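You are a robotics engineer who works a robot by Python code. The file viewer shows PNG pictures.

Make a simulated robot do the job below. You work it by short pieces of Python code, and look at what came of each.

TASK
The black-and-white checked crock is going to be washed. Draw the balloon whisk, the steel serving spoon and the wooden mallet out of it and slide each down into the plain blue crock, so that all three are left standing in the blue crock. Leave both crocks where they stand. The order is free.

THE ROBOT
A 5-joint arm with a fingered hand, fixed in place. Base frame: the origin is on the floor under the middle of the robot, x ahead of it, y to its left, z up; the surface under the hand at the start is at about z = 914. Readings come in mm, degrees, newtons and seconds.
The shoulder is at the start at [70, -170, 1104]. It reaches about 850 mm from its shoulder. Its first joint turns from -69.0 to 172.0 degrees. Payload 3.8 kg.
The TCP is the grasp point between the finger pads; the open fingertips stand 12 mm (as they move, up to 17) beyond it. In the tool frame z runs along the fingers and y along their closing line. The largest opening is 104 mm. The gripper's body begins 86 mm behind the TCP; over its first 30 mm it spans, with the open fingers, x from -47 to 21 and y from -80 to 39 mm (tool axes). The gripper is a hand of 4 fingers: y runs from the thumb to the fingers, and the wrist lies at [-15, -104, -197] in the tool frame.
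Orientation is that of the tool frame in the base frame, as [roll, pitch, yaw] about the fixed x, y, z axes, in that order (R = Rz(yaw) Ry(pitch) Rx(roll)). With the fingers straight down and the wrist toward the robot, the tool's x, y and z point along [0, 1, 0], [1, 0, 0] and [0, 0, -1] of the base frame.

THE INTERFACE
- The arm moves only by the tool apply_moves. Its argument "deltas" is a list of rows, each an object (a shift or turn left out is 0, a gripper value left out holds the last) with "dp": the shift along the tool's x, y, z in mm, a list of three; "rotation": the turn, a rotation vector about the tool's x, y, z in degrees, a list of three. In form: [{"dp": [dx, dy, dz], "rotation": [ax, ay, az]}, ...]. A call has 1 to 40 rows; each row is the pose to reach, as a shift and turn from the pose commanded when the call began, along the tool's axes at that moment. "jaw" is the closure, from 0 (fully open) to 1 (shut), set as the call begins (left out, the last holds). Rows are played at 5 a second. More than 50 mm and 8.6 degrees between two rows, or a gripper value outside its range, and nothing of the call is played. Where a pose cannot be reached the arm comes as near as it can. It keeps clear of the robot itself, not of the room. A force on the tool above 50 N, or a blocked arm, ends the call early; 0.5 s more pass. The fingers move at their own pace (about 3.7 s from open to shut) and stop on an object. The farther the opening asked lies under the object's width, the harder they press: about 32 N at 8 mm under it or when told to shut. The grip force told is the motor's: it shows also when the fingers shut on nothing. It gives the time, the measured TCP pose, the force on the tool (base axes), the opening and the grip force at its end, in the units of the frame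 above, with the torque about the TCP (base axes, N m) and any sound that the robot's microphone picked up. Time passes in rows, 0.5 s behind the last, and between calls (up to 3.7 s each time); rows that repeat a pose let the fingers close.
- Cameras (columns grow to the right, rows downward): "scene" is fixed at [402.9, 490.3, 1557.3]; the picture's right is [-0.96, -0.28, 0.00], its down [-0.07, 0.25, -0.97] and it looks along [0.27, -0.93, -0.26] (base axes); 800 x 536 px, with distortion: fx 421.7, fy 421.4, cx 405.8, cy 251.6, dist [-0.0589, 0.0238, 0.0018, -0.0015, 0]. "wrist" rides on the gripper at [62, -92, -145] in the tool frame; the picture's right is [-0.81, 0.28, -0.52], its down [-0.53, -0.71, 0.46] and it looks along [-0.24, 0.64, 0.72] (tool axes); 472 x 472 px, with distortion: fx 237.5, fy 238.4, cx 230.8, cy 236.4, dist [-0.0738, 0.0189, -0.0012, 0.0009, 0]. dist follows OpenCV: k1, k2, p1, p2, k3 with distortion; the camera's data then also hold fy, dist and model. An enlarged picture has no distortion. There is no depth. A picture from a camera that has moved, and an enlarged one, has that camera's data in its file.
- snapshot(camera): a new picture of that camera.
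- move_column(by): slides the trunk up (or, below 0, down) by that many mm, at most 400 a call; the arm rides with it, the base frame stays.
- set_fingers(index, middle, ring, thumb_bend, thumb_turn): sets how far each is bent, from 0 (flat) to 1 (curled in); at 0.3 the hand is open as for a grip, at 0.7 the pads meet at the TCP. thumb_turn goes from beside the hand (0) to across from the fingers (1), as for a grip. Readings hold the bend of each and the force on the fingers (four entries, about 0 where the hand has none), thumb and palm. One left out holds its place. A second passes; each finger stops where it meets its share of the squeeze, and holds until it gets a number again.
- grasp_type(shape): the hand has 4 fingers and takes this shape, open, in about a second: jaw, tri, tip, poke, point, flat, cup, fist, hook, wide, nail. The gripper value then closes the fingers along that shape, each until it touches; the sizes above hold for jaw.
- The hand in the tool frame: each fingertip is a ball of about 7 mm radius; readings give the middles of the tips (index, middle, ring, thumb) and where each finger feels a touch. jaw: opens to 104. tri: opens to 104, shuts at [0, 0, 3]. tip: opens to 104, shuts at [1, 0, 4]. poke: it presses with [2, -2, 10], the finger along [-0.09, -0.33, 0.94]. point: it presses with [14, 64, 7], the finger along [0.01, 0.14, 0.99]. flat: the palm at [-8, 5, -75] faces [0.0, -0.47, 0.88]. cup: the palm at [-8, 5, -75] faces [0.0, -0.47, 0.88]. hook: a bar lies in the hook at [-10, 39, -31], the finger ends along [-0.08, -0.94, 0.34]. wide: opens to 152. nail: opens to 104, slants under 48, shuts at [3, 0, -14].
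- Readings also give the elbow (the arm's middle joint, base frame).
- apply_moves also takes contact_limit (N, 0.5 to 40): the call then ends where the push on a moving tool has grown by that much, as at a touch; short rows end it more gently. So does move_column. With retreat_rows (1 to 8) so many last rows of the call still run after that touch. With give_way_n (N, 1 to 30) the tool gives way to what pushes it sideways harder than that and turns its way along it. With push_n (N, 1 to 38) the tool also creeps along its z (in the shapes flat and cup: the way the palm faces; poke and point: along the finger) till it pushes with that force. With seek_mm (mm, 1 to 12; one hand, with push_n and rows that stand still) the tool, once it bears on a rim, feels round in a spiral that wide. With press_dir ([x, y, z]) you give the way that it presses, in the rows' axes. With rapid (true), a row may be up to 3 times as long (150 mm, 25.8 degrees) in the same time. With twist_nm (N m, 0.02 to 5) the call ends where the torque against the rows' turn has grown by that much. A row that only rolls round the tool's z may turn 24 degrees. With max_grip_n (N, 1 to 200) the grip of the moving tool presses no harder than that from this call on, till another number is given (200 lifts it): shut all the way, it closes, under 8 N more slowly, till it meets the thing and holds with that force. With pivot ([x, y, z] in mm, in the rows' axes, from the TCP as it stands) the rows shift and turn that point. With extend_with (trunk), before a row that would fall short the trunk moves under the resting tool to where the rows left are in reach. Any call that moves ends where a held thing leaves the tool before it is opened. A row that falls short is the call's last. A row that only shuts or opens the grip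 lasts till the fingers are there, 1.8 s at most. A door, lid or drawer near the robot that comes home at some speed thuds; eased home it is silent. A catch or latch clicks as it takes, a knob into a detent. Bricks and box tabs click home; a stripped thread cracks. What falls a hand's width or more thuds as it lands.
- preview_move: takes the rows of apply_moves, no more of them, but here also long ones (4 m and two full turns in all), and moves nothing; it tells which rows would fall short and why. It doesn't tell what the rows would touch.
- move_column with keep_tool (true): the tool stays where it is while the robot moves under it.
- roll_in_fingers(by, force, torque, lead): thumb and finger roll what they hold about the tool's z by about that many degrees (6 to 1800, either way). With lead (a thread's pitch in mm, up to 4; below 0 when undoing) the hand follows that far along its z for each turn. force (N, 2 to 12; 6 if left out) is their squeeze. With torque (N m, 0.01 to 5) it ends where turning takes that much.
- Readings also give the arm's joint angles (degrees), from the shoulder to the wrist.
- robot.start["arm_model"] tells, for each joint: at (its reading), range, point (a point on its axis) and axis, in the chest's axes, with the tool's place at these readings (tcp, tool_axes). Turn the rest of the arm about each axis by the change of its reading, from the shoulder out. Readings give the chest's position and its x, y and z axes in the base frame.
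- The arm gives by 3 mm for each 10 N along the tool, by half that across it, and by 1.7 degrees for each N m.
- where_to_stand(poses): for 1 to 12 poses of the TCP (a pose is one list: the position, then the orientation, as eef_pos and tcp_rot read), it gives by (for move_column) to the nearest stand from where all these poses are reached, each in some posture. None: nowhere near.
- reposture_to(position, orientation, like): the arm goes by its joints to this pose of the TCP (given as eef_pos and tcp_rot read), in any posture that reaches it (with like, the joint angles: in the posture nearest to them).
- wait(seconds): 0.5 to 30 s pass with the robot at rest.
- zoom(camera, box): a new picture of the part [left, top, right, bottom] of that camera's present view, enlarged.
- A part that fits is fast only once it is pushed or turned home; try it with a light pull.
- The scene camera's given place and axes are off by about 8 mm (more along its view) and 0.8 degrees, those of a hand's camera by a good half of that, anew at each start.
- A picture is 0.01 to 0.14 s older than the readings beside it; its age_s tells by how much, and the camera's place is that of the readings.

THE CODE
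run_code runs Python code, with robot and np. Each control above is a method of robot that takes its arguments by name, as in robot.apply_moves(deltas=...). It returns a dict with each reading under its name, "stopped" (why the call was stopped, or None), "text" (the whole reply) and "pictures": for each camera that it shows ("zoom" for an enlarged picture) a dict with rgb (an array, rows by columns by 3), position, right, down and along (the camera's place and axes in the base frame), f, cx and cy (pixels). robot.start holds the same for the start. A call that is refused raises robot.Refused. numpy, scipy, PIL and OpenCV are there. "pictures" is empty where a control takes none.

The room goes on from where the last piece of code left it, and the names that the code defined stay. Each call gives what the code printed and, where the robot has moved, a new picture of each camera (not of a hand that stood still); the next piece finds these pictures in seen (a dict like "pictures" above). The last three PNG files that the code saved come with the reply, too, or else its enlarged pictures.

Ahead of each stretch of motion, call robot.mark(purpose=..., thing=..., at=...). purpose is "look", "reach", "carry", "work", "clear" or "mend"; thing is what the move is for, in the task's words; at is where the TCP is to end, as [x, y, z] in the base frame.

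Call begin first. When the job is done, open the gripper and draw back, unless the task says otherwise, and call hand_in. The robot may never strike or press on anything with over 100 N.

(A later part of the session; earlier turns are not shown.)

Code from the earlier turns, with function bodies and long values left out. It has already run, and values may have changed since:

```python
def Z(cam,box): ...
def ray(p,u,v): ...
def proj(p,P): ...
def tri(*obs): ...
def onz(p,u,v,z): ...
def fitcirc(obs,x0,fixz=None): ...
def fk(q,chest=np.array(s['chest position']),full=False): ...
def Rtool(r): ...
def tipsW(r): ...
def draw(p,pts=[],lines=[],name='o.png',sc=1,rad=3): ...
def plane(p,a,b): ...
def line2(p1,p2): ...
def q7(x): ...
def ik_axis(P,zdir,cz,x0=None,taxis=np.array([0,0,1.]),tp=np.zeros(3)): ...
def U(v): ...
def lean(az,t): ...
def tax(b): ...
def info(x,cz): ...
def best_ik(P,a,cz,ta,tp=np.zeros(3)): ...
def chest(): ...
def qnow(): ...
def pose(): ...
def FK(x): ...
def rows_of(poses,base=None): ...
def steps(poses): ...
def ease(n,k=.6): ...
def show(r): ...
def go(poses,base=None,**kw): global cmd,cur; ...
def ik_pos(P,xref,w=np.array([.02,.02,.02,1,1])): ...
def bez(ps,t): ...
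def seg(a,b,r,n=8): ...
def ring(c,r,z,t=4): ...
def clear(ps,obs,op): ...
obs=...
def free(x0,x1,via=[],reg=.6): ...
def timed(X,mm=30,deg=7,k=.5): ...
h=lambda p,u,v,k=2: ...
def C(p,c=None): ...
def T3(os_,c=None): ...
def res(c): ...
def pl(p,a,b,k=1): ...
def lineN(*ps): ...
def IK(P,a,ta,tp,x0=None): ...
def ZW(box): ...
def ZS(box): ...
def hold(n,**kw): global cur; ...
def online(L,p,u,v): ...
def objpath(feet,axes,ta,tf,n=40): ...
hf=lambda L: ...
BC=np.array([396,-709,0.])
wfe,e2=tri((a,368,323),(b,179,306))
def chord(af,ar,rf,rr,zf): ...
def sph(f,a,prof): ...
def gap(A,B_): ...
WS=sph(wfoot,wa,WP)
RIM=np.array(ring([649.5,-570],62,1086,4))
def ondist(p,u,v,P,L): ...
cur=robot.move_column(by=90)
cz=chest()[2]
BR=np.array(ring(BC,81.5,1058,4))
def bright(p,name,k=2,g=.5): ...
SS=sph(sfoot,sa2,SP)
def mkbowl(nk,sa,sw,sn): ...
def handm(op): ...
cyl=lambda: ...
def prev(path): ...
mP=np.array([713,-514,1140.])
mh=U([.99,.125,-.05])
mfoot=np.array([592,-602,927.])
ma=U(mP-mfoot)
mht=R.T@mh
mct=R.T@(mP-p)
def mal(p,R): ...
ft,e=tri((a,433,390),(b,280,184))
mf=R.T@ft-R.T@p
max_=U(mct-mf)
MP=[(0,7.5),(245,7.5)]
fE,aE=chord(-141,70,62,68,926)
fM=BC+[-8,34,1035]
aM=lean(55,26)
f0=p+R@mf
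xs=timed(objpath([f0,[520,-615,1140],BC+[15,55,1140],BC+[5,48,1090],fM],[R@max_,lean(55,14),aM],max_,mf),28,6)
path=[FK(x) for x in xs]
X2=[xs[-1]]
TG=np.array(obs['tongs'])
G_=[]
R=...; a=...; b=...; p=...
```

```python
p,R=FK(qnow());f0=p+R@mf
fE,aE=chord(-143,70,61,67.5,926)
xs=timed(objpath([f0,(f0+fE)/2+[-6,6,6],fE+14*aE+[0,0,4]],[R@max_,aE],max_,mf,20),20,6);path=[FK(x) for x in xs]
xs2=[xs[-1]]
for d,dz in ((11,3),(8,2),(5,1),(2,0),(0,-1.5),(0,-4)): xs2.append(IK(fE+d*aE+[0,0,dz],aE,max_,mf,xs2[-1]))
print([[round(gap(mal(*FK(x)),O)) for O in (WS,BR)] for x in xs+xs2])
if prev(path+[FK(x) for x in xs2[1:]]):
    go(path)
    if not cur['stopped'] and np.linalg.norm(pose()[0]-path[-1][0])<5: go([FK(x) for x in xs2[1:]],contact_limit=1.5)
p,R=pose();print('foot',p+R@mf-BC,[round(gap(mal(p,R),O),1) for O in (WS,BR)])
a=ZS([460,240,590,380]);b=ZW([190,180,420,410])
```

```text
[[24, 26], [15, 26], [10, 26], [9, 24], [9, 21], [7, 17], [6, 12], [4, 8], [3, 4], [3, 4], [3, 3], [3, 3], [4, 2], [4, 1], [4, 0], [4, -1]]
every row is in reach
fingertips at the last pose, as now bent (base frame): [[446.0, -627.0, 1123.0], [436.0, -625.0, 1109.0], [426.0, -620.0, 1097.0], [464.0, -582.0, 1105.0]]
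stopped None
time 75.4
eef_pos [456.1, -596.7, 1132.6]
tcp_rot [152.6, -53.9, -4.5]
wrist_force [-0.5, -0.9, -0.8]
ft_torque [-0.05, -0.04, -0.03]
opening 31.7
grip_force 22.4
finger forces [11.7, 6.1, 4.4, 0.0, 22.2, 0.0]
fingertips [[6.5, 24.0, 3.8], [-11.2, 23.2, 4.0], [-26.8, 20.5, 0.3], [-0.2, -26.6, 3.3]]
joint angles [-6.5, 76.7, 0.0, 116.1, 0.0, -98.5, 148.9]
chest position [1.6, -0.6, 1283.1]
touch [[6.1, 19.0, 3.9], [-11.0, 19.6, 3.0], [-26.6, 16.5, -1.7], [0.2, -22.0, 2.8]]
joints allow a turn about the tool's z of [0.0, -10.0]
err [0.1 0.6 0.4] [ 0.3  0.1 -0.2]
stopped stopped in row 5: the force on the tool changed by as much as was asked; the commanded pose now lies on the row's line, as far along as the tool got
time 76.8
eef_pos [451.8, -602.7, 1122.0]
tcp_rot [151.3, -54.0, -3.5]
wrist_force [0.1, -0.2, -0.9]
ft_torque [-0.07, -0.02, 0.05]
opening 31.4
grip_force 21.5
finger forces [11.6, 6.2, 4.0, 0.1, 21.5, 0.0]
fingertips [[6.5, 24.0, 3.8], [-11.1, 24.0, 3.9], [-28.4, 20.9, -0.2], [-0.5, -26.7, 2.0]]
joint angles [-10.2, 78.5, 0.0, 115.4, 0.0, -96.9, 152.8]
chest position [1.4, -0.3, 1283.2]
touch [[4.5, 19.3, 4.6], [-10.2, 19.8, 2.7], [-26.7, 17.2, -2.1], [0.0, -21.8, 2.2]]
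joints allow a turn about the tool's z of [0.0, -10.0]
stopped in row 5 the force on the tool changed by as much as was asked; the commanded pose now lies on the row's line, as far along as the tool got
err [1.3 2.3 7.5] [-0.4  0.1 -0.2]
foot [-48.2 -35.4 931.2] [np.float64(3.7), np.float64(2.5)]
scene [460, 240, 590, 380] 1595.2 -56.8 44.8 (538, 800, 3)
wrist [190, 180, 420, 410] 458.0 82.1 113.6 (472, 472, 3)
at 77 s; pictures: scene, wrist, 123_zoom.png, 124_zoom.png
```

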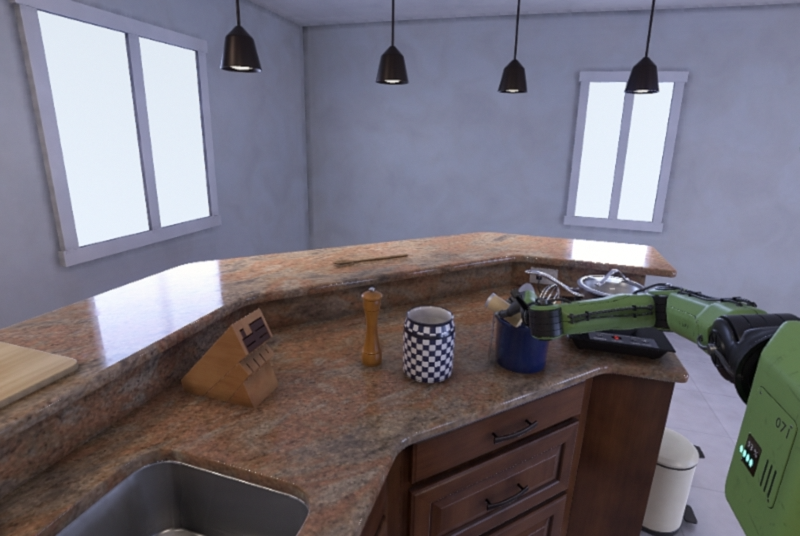

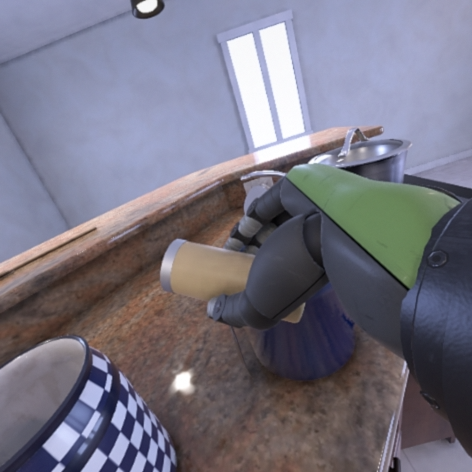

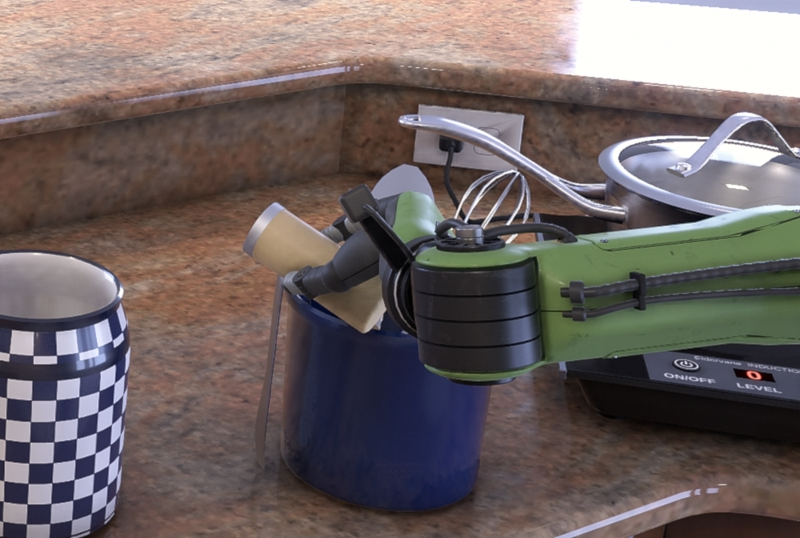

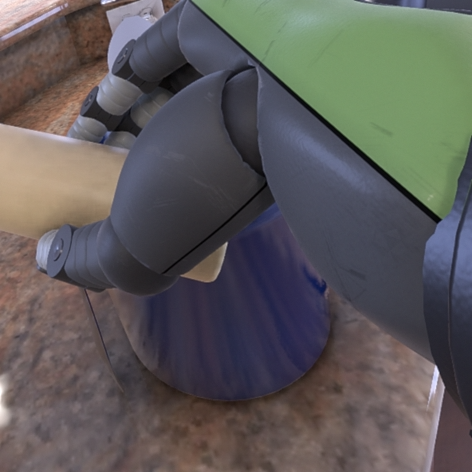

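```python
base=FK(qnow());p,R=base;f0=p+R@mf;a0=R@max_
path=[FK(IK(f0+np.array([-1.3,-2.7,-6.5])*t,a0,max_,mf)) for t in (.3,.6,.85,1)]
go(path,base=base,contact_limit=3)
p,R=pose();print('foot',p+R@mf-BC,[round(gap(mal(p,R),O),1) for O in (WS,BR)])
a=ZS([460,240,590,380])
```

```text
stopped stopped in row 4: the force on the tool changed by as much as was asked; the commanded pose now lies on the row's line, as far along as the tool got
time 78.2
eef_pos [451.0, -603.9, 1118.9]
tcp_rot [151.2, -54.0, -3.3]
wrist_force [-0.4, -1.2, 0.7]
ft_torque [-0.11, -0.01, 0.03]
opening 31.4
grip_force 22.3
finger forces [12.1, 6.4, 3.4, 0.0, 21.1, 0.1]
fingertips [[6.5, 24.0, 3.8], [-11.1, 24.0, 3.9], [-28.4, 20.9, -0.2], [-0.5, -26.1, 2.4]]
joint angles [-11.1, 78.8, 0.0, 115.1, 0.0, -96.4, 153.7]
chest position [0.3, -0.8, 1283.8]
touch [[6.6, 20.2, 4.1], [-10.0, 19.5, 2.8], [-26.5, 16.6, -1.5], [-0.1, -22.0, 2.7]]
joints allow a turn about the tool's z of [0.0, -10.0]
stopped in row 4 the force on the tool changed by as much as was asked; the commanded pose now lies on the row's line, as far along as the tool got
err [1.1 0.4 3.1] [-0.1 -0.  -0.1]
foot [-48.7 -37.  928.3] [np.float64(3.5), np.float64(1.5)]
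scene [460, 240, 590, 380] 1595.2 -56.8 44.8 (538, 800, 3)
at 78 s; pictures: scene, wrist, 127_zoom.png
```

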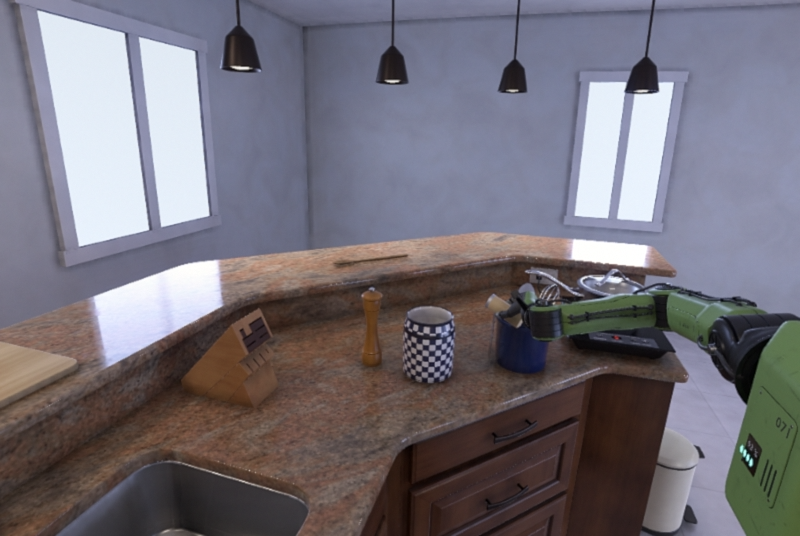

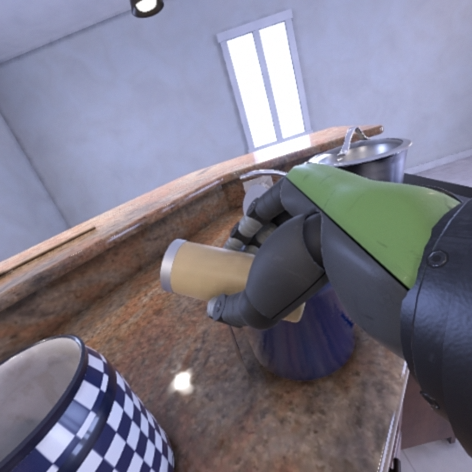

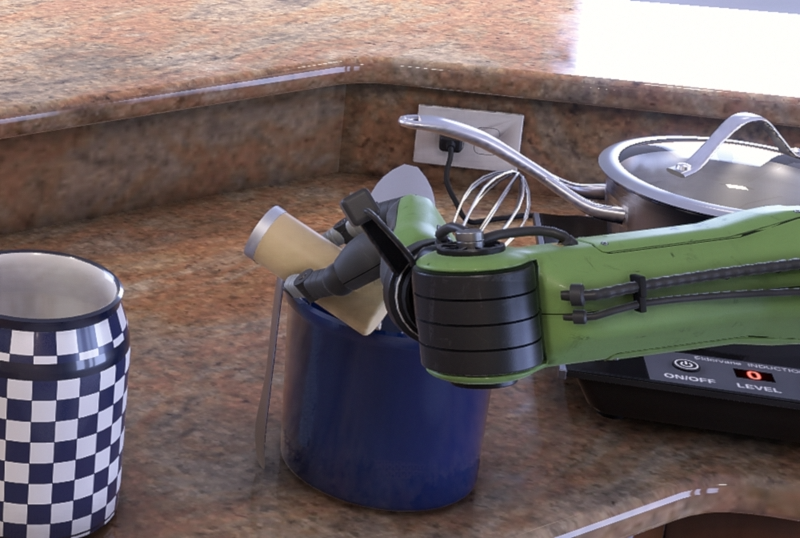

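```python
pm,Rm=pose()
robot.mark(purpose='clear',thing='wooden mallet',at=cur['eef_pos'])
hold(1,jaw=0.22)
a=ZS([470,265,570,378]);b=ZW([130,170,400,440])
```

```text
stopped None
time 79.7
eef_pos [450.8, -603.7, 1118.5]
tcp_rot [151.4, -54.1, -3.6]
wrist_force [0.0, 0.5, 0.0]
ft_torque [-0.02, 0.0, 0.01]
opening 83.0
grip_force 0.0
finger forces [0.0, 0.1, 0.0, 0.0, 0.0, 0.0]
fingertips [[5.9, 48.0, 3.9], [-11.5, 47.6, 3.8], [-27.2, 47.1, 1.1], [0.6, -48.4, 3.3]]
joint angles [-11.0, 78.7, 0.0, 115.0, 0.0, -96.3, 153.6]
chest position [0.6, -0.7, 1283.9]
mean force [-0.39, -0.21, -0.24]
joints allow a turn about the tool's z of [0.0, -10.0]
scene [470, 265, 570, 378] 1979.8 -142.1 -63.2 (538, 800, 3)
wrist [130, 170, 400, 440] 388.6 175.5 113.6 (472, 472, 3)
at 80 s; pictures: scene, wrist, 130_zoom.png, 131_zoom.png
```

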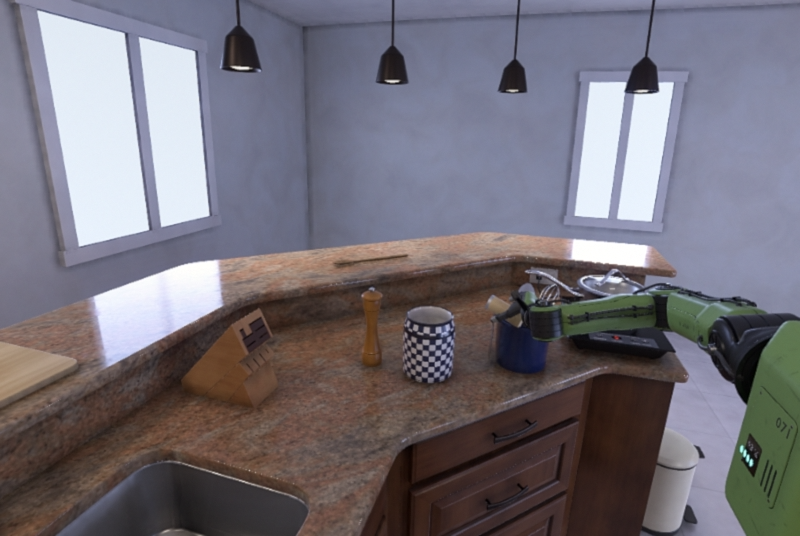

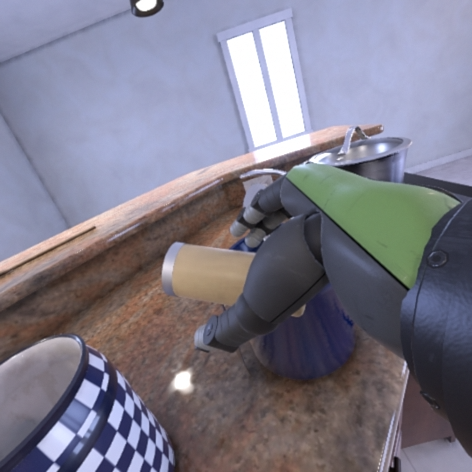

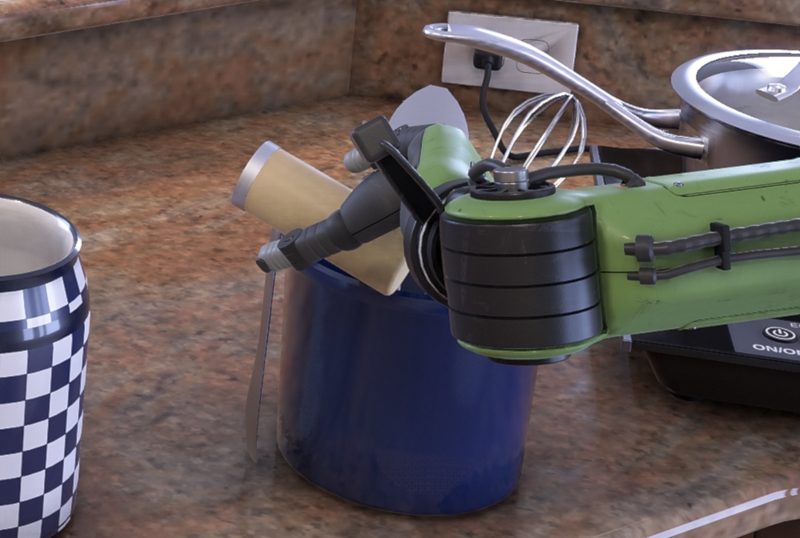

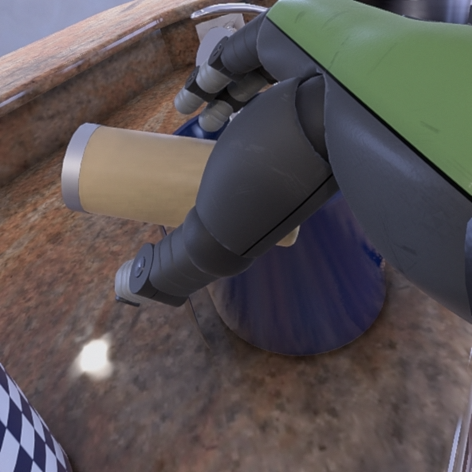

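```python
obs['mallet']=mal(pm+[-1,2,-2],Rm)
p,R=FK(qnow())
x1=ik_pos(np.array([465,-520,1290.]),np.array([25,60,118,-108,135.]),np.array([.05,.05,.05,1,1]));print(info(x1,cz))
xs=timed(free(qnow(),x1,[p-70*R[:,2]+[15,0,25]]),25,6,.7);path=[FK(x) for x in xs]
c_=clear(path,obs,83);print(len(xs),steps(path),c_,clear([pose()],obs,83))
if prev(path) and min(v[0] for v in c_.values())>=6:
    robot.mark(purpose='clear',thing='wooden mallet',at=path[-1][0].tolist())
    go(path)
    a=ZS([355,255,585,395]);c=ZS([475,298,565,378]);d=ZS([360,265,490,395])
```

```text
q[  16.   75.  131. -108.  135.] elbow[ 122. -498. 1208.] wrist[ 334. -340. 1314.] y[-38. -89.  25.] z[ 83. -45. -33.]
11 (np.float64(24.337430477833227), np.float64(2.9576435237238603)) {'whisk': (112, 0), 'mallet': (15, 0), 'spoon': (137, 0), 'chk': (105, 0), 'blue': (49, 0), 'tongs': (60, 0), 'mill': (311, 0)} {'whisk': (106, 0), 'mallet': (14, 0), 'spoon': (131, 0), 'chk': (101, 0), 'blue': (42, 0), 'tongs': (51, 0), 'mill': (308, 0)}
every row is in reach
fingertips at the last pose, as now bent (base frame): [[453.0, -565.0, 1307.0], [446.0, -566.0, 1291.0], [437.0, -566.0, 1278.0], [486.0, -478.0, 1277.0]]
stopped None
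time 82.3
eef_pos [467.9, -519.1, 1290.7]
tcp_rot [143.0, -65.1, 11.6]
wrist_force [-0.2, 0.4, 0.1]
ft_torque [-0.02, 0.0, 0.01]
opening 83.0
grip_force 0.1
finger forces [0.1, 0.0, 0.0, 0.0, 0.1, 0.0]
fingertips [[5.9, 48.0, 3.9], [-11.5, 47.6, 3.8], [-27.2, 47.1, 1.1], [0.6, -48.4, 3.3]]
joint angles [17.1, 74.9, 0.0, 130.8, 0.0, -108.3, 134.3]
chest position [0.8, -0.7, 1283.9]
joints allow a turn about the tool's z of [10.0, 0.0]
err [2.9 0.9 0.7] [0.1 0.1 0.1]
scene [355, 255, 585, 395] 1446.2 174.7 13.5 (538, 800, 3)
scene [475, 298, 565, 378] 2784.6 -362.1 -307.5 (538, 800, 3)
scene [360, 265, 490, 395] 1728.6 320.1 -54.9 (538, 800, 3)
at 82 s; pictures: scene, wrist, 135_zoom.png, 136_zoom.png, 137_zoom.png
```

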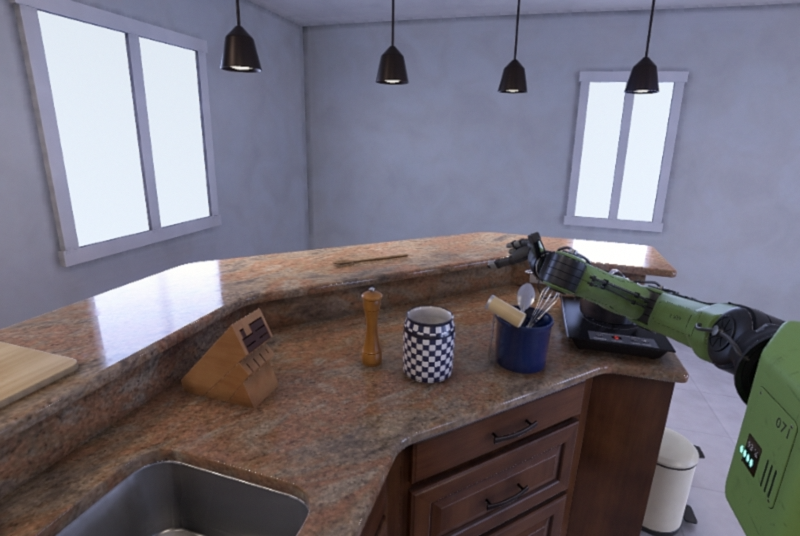

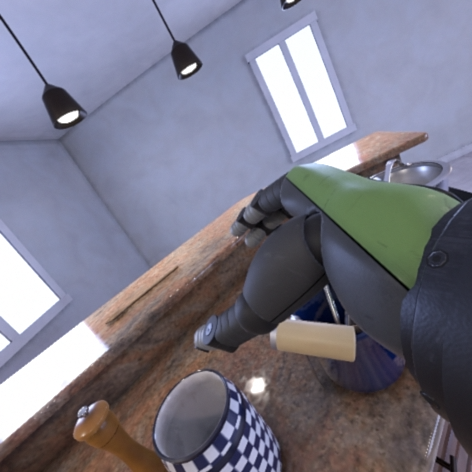

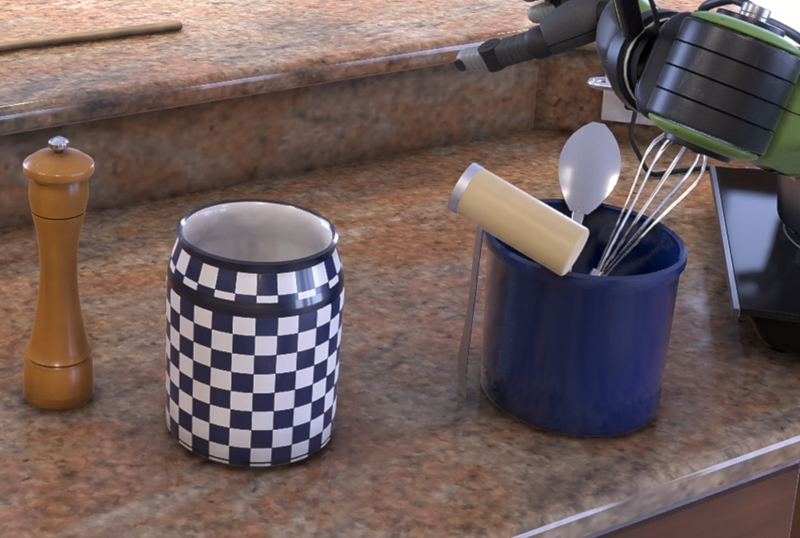

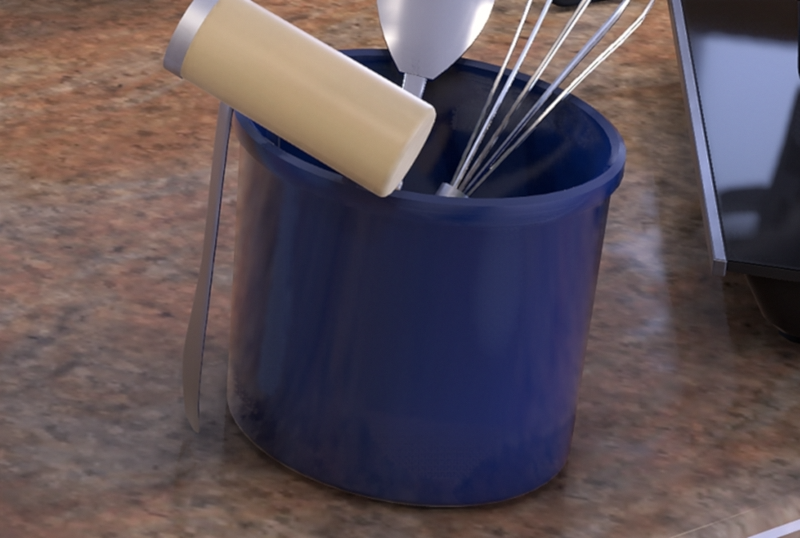

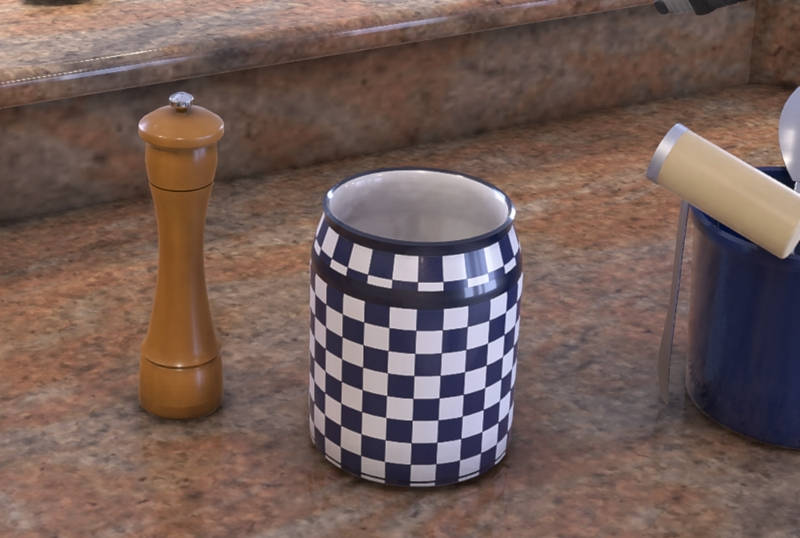

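Request:
hand_in()

```text
Handed in.
```

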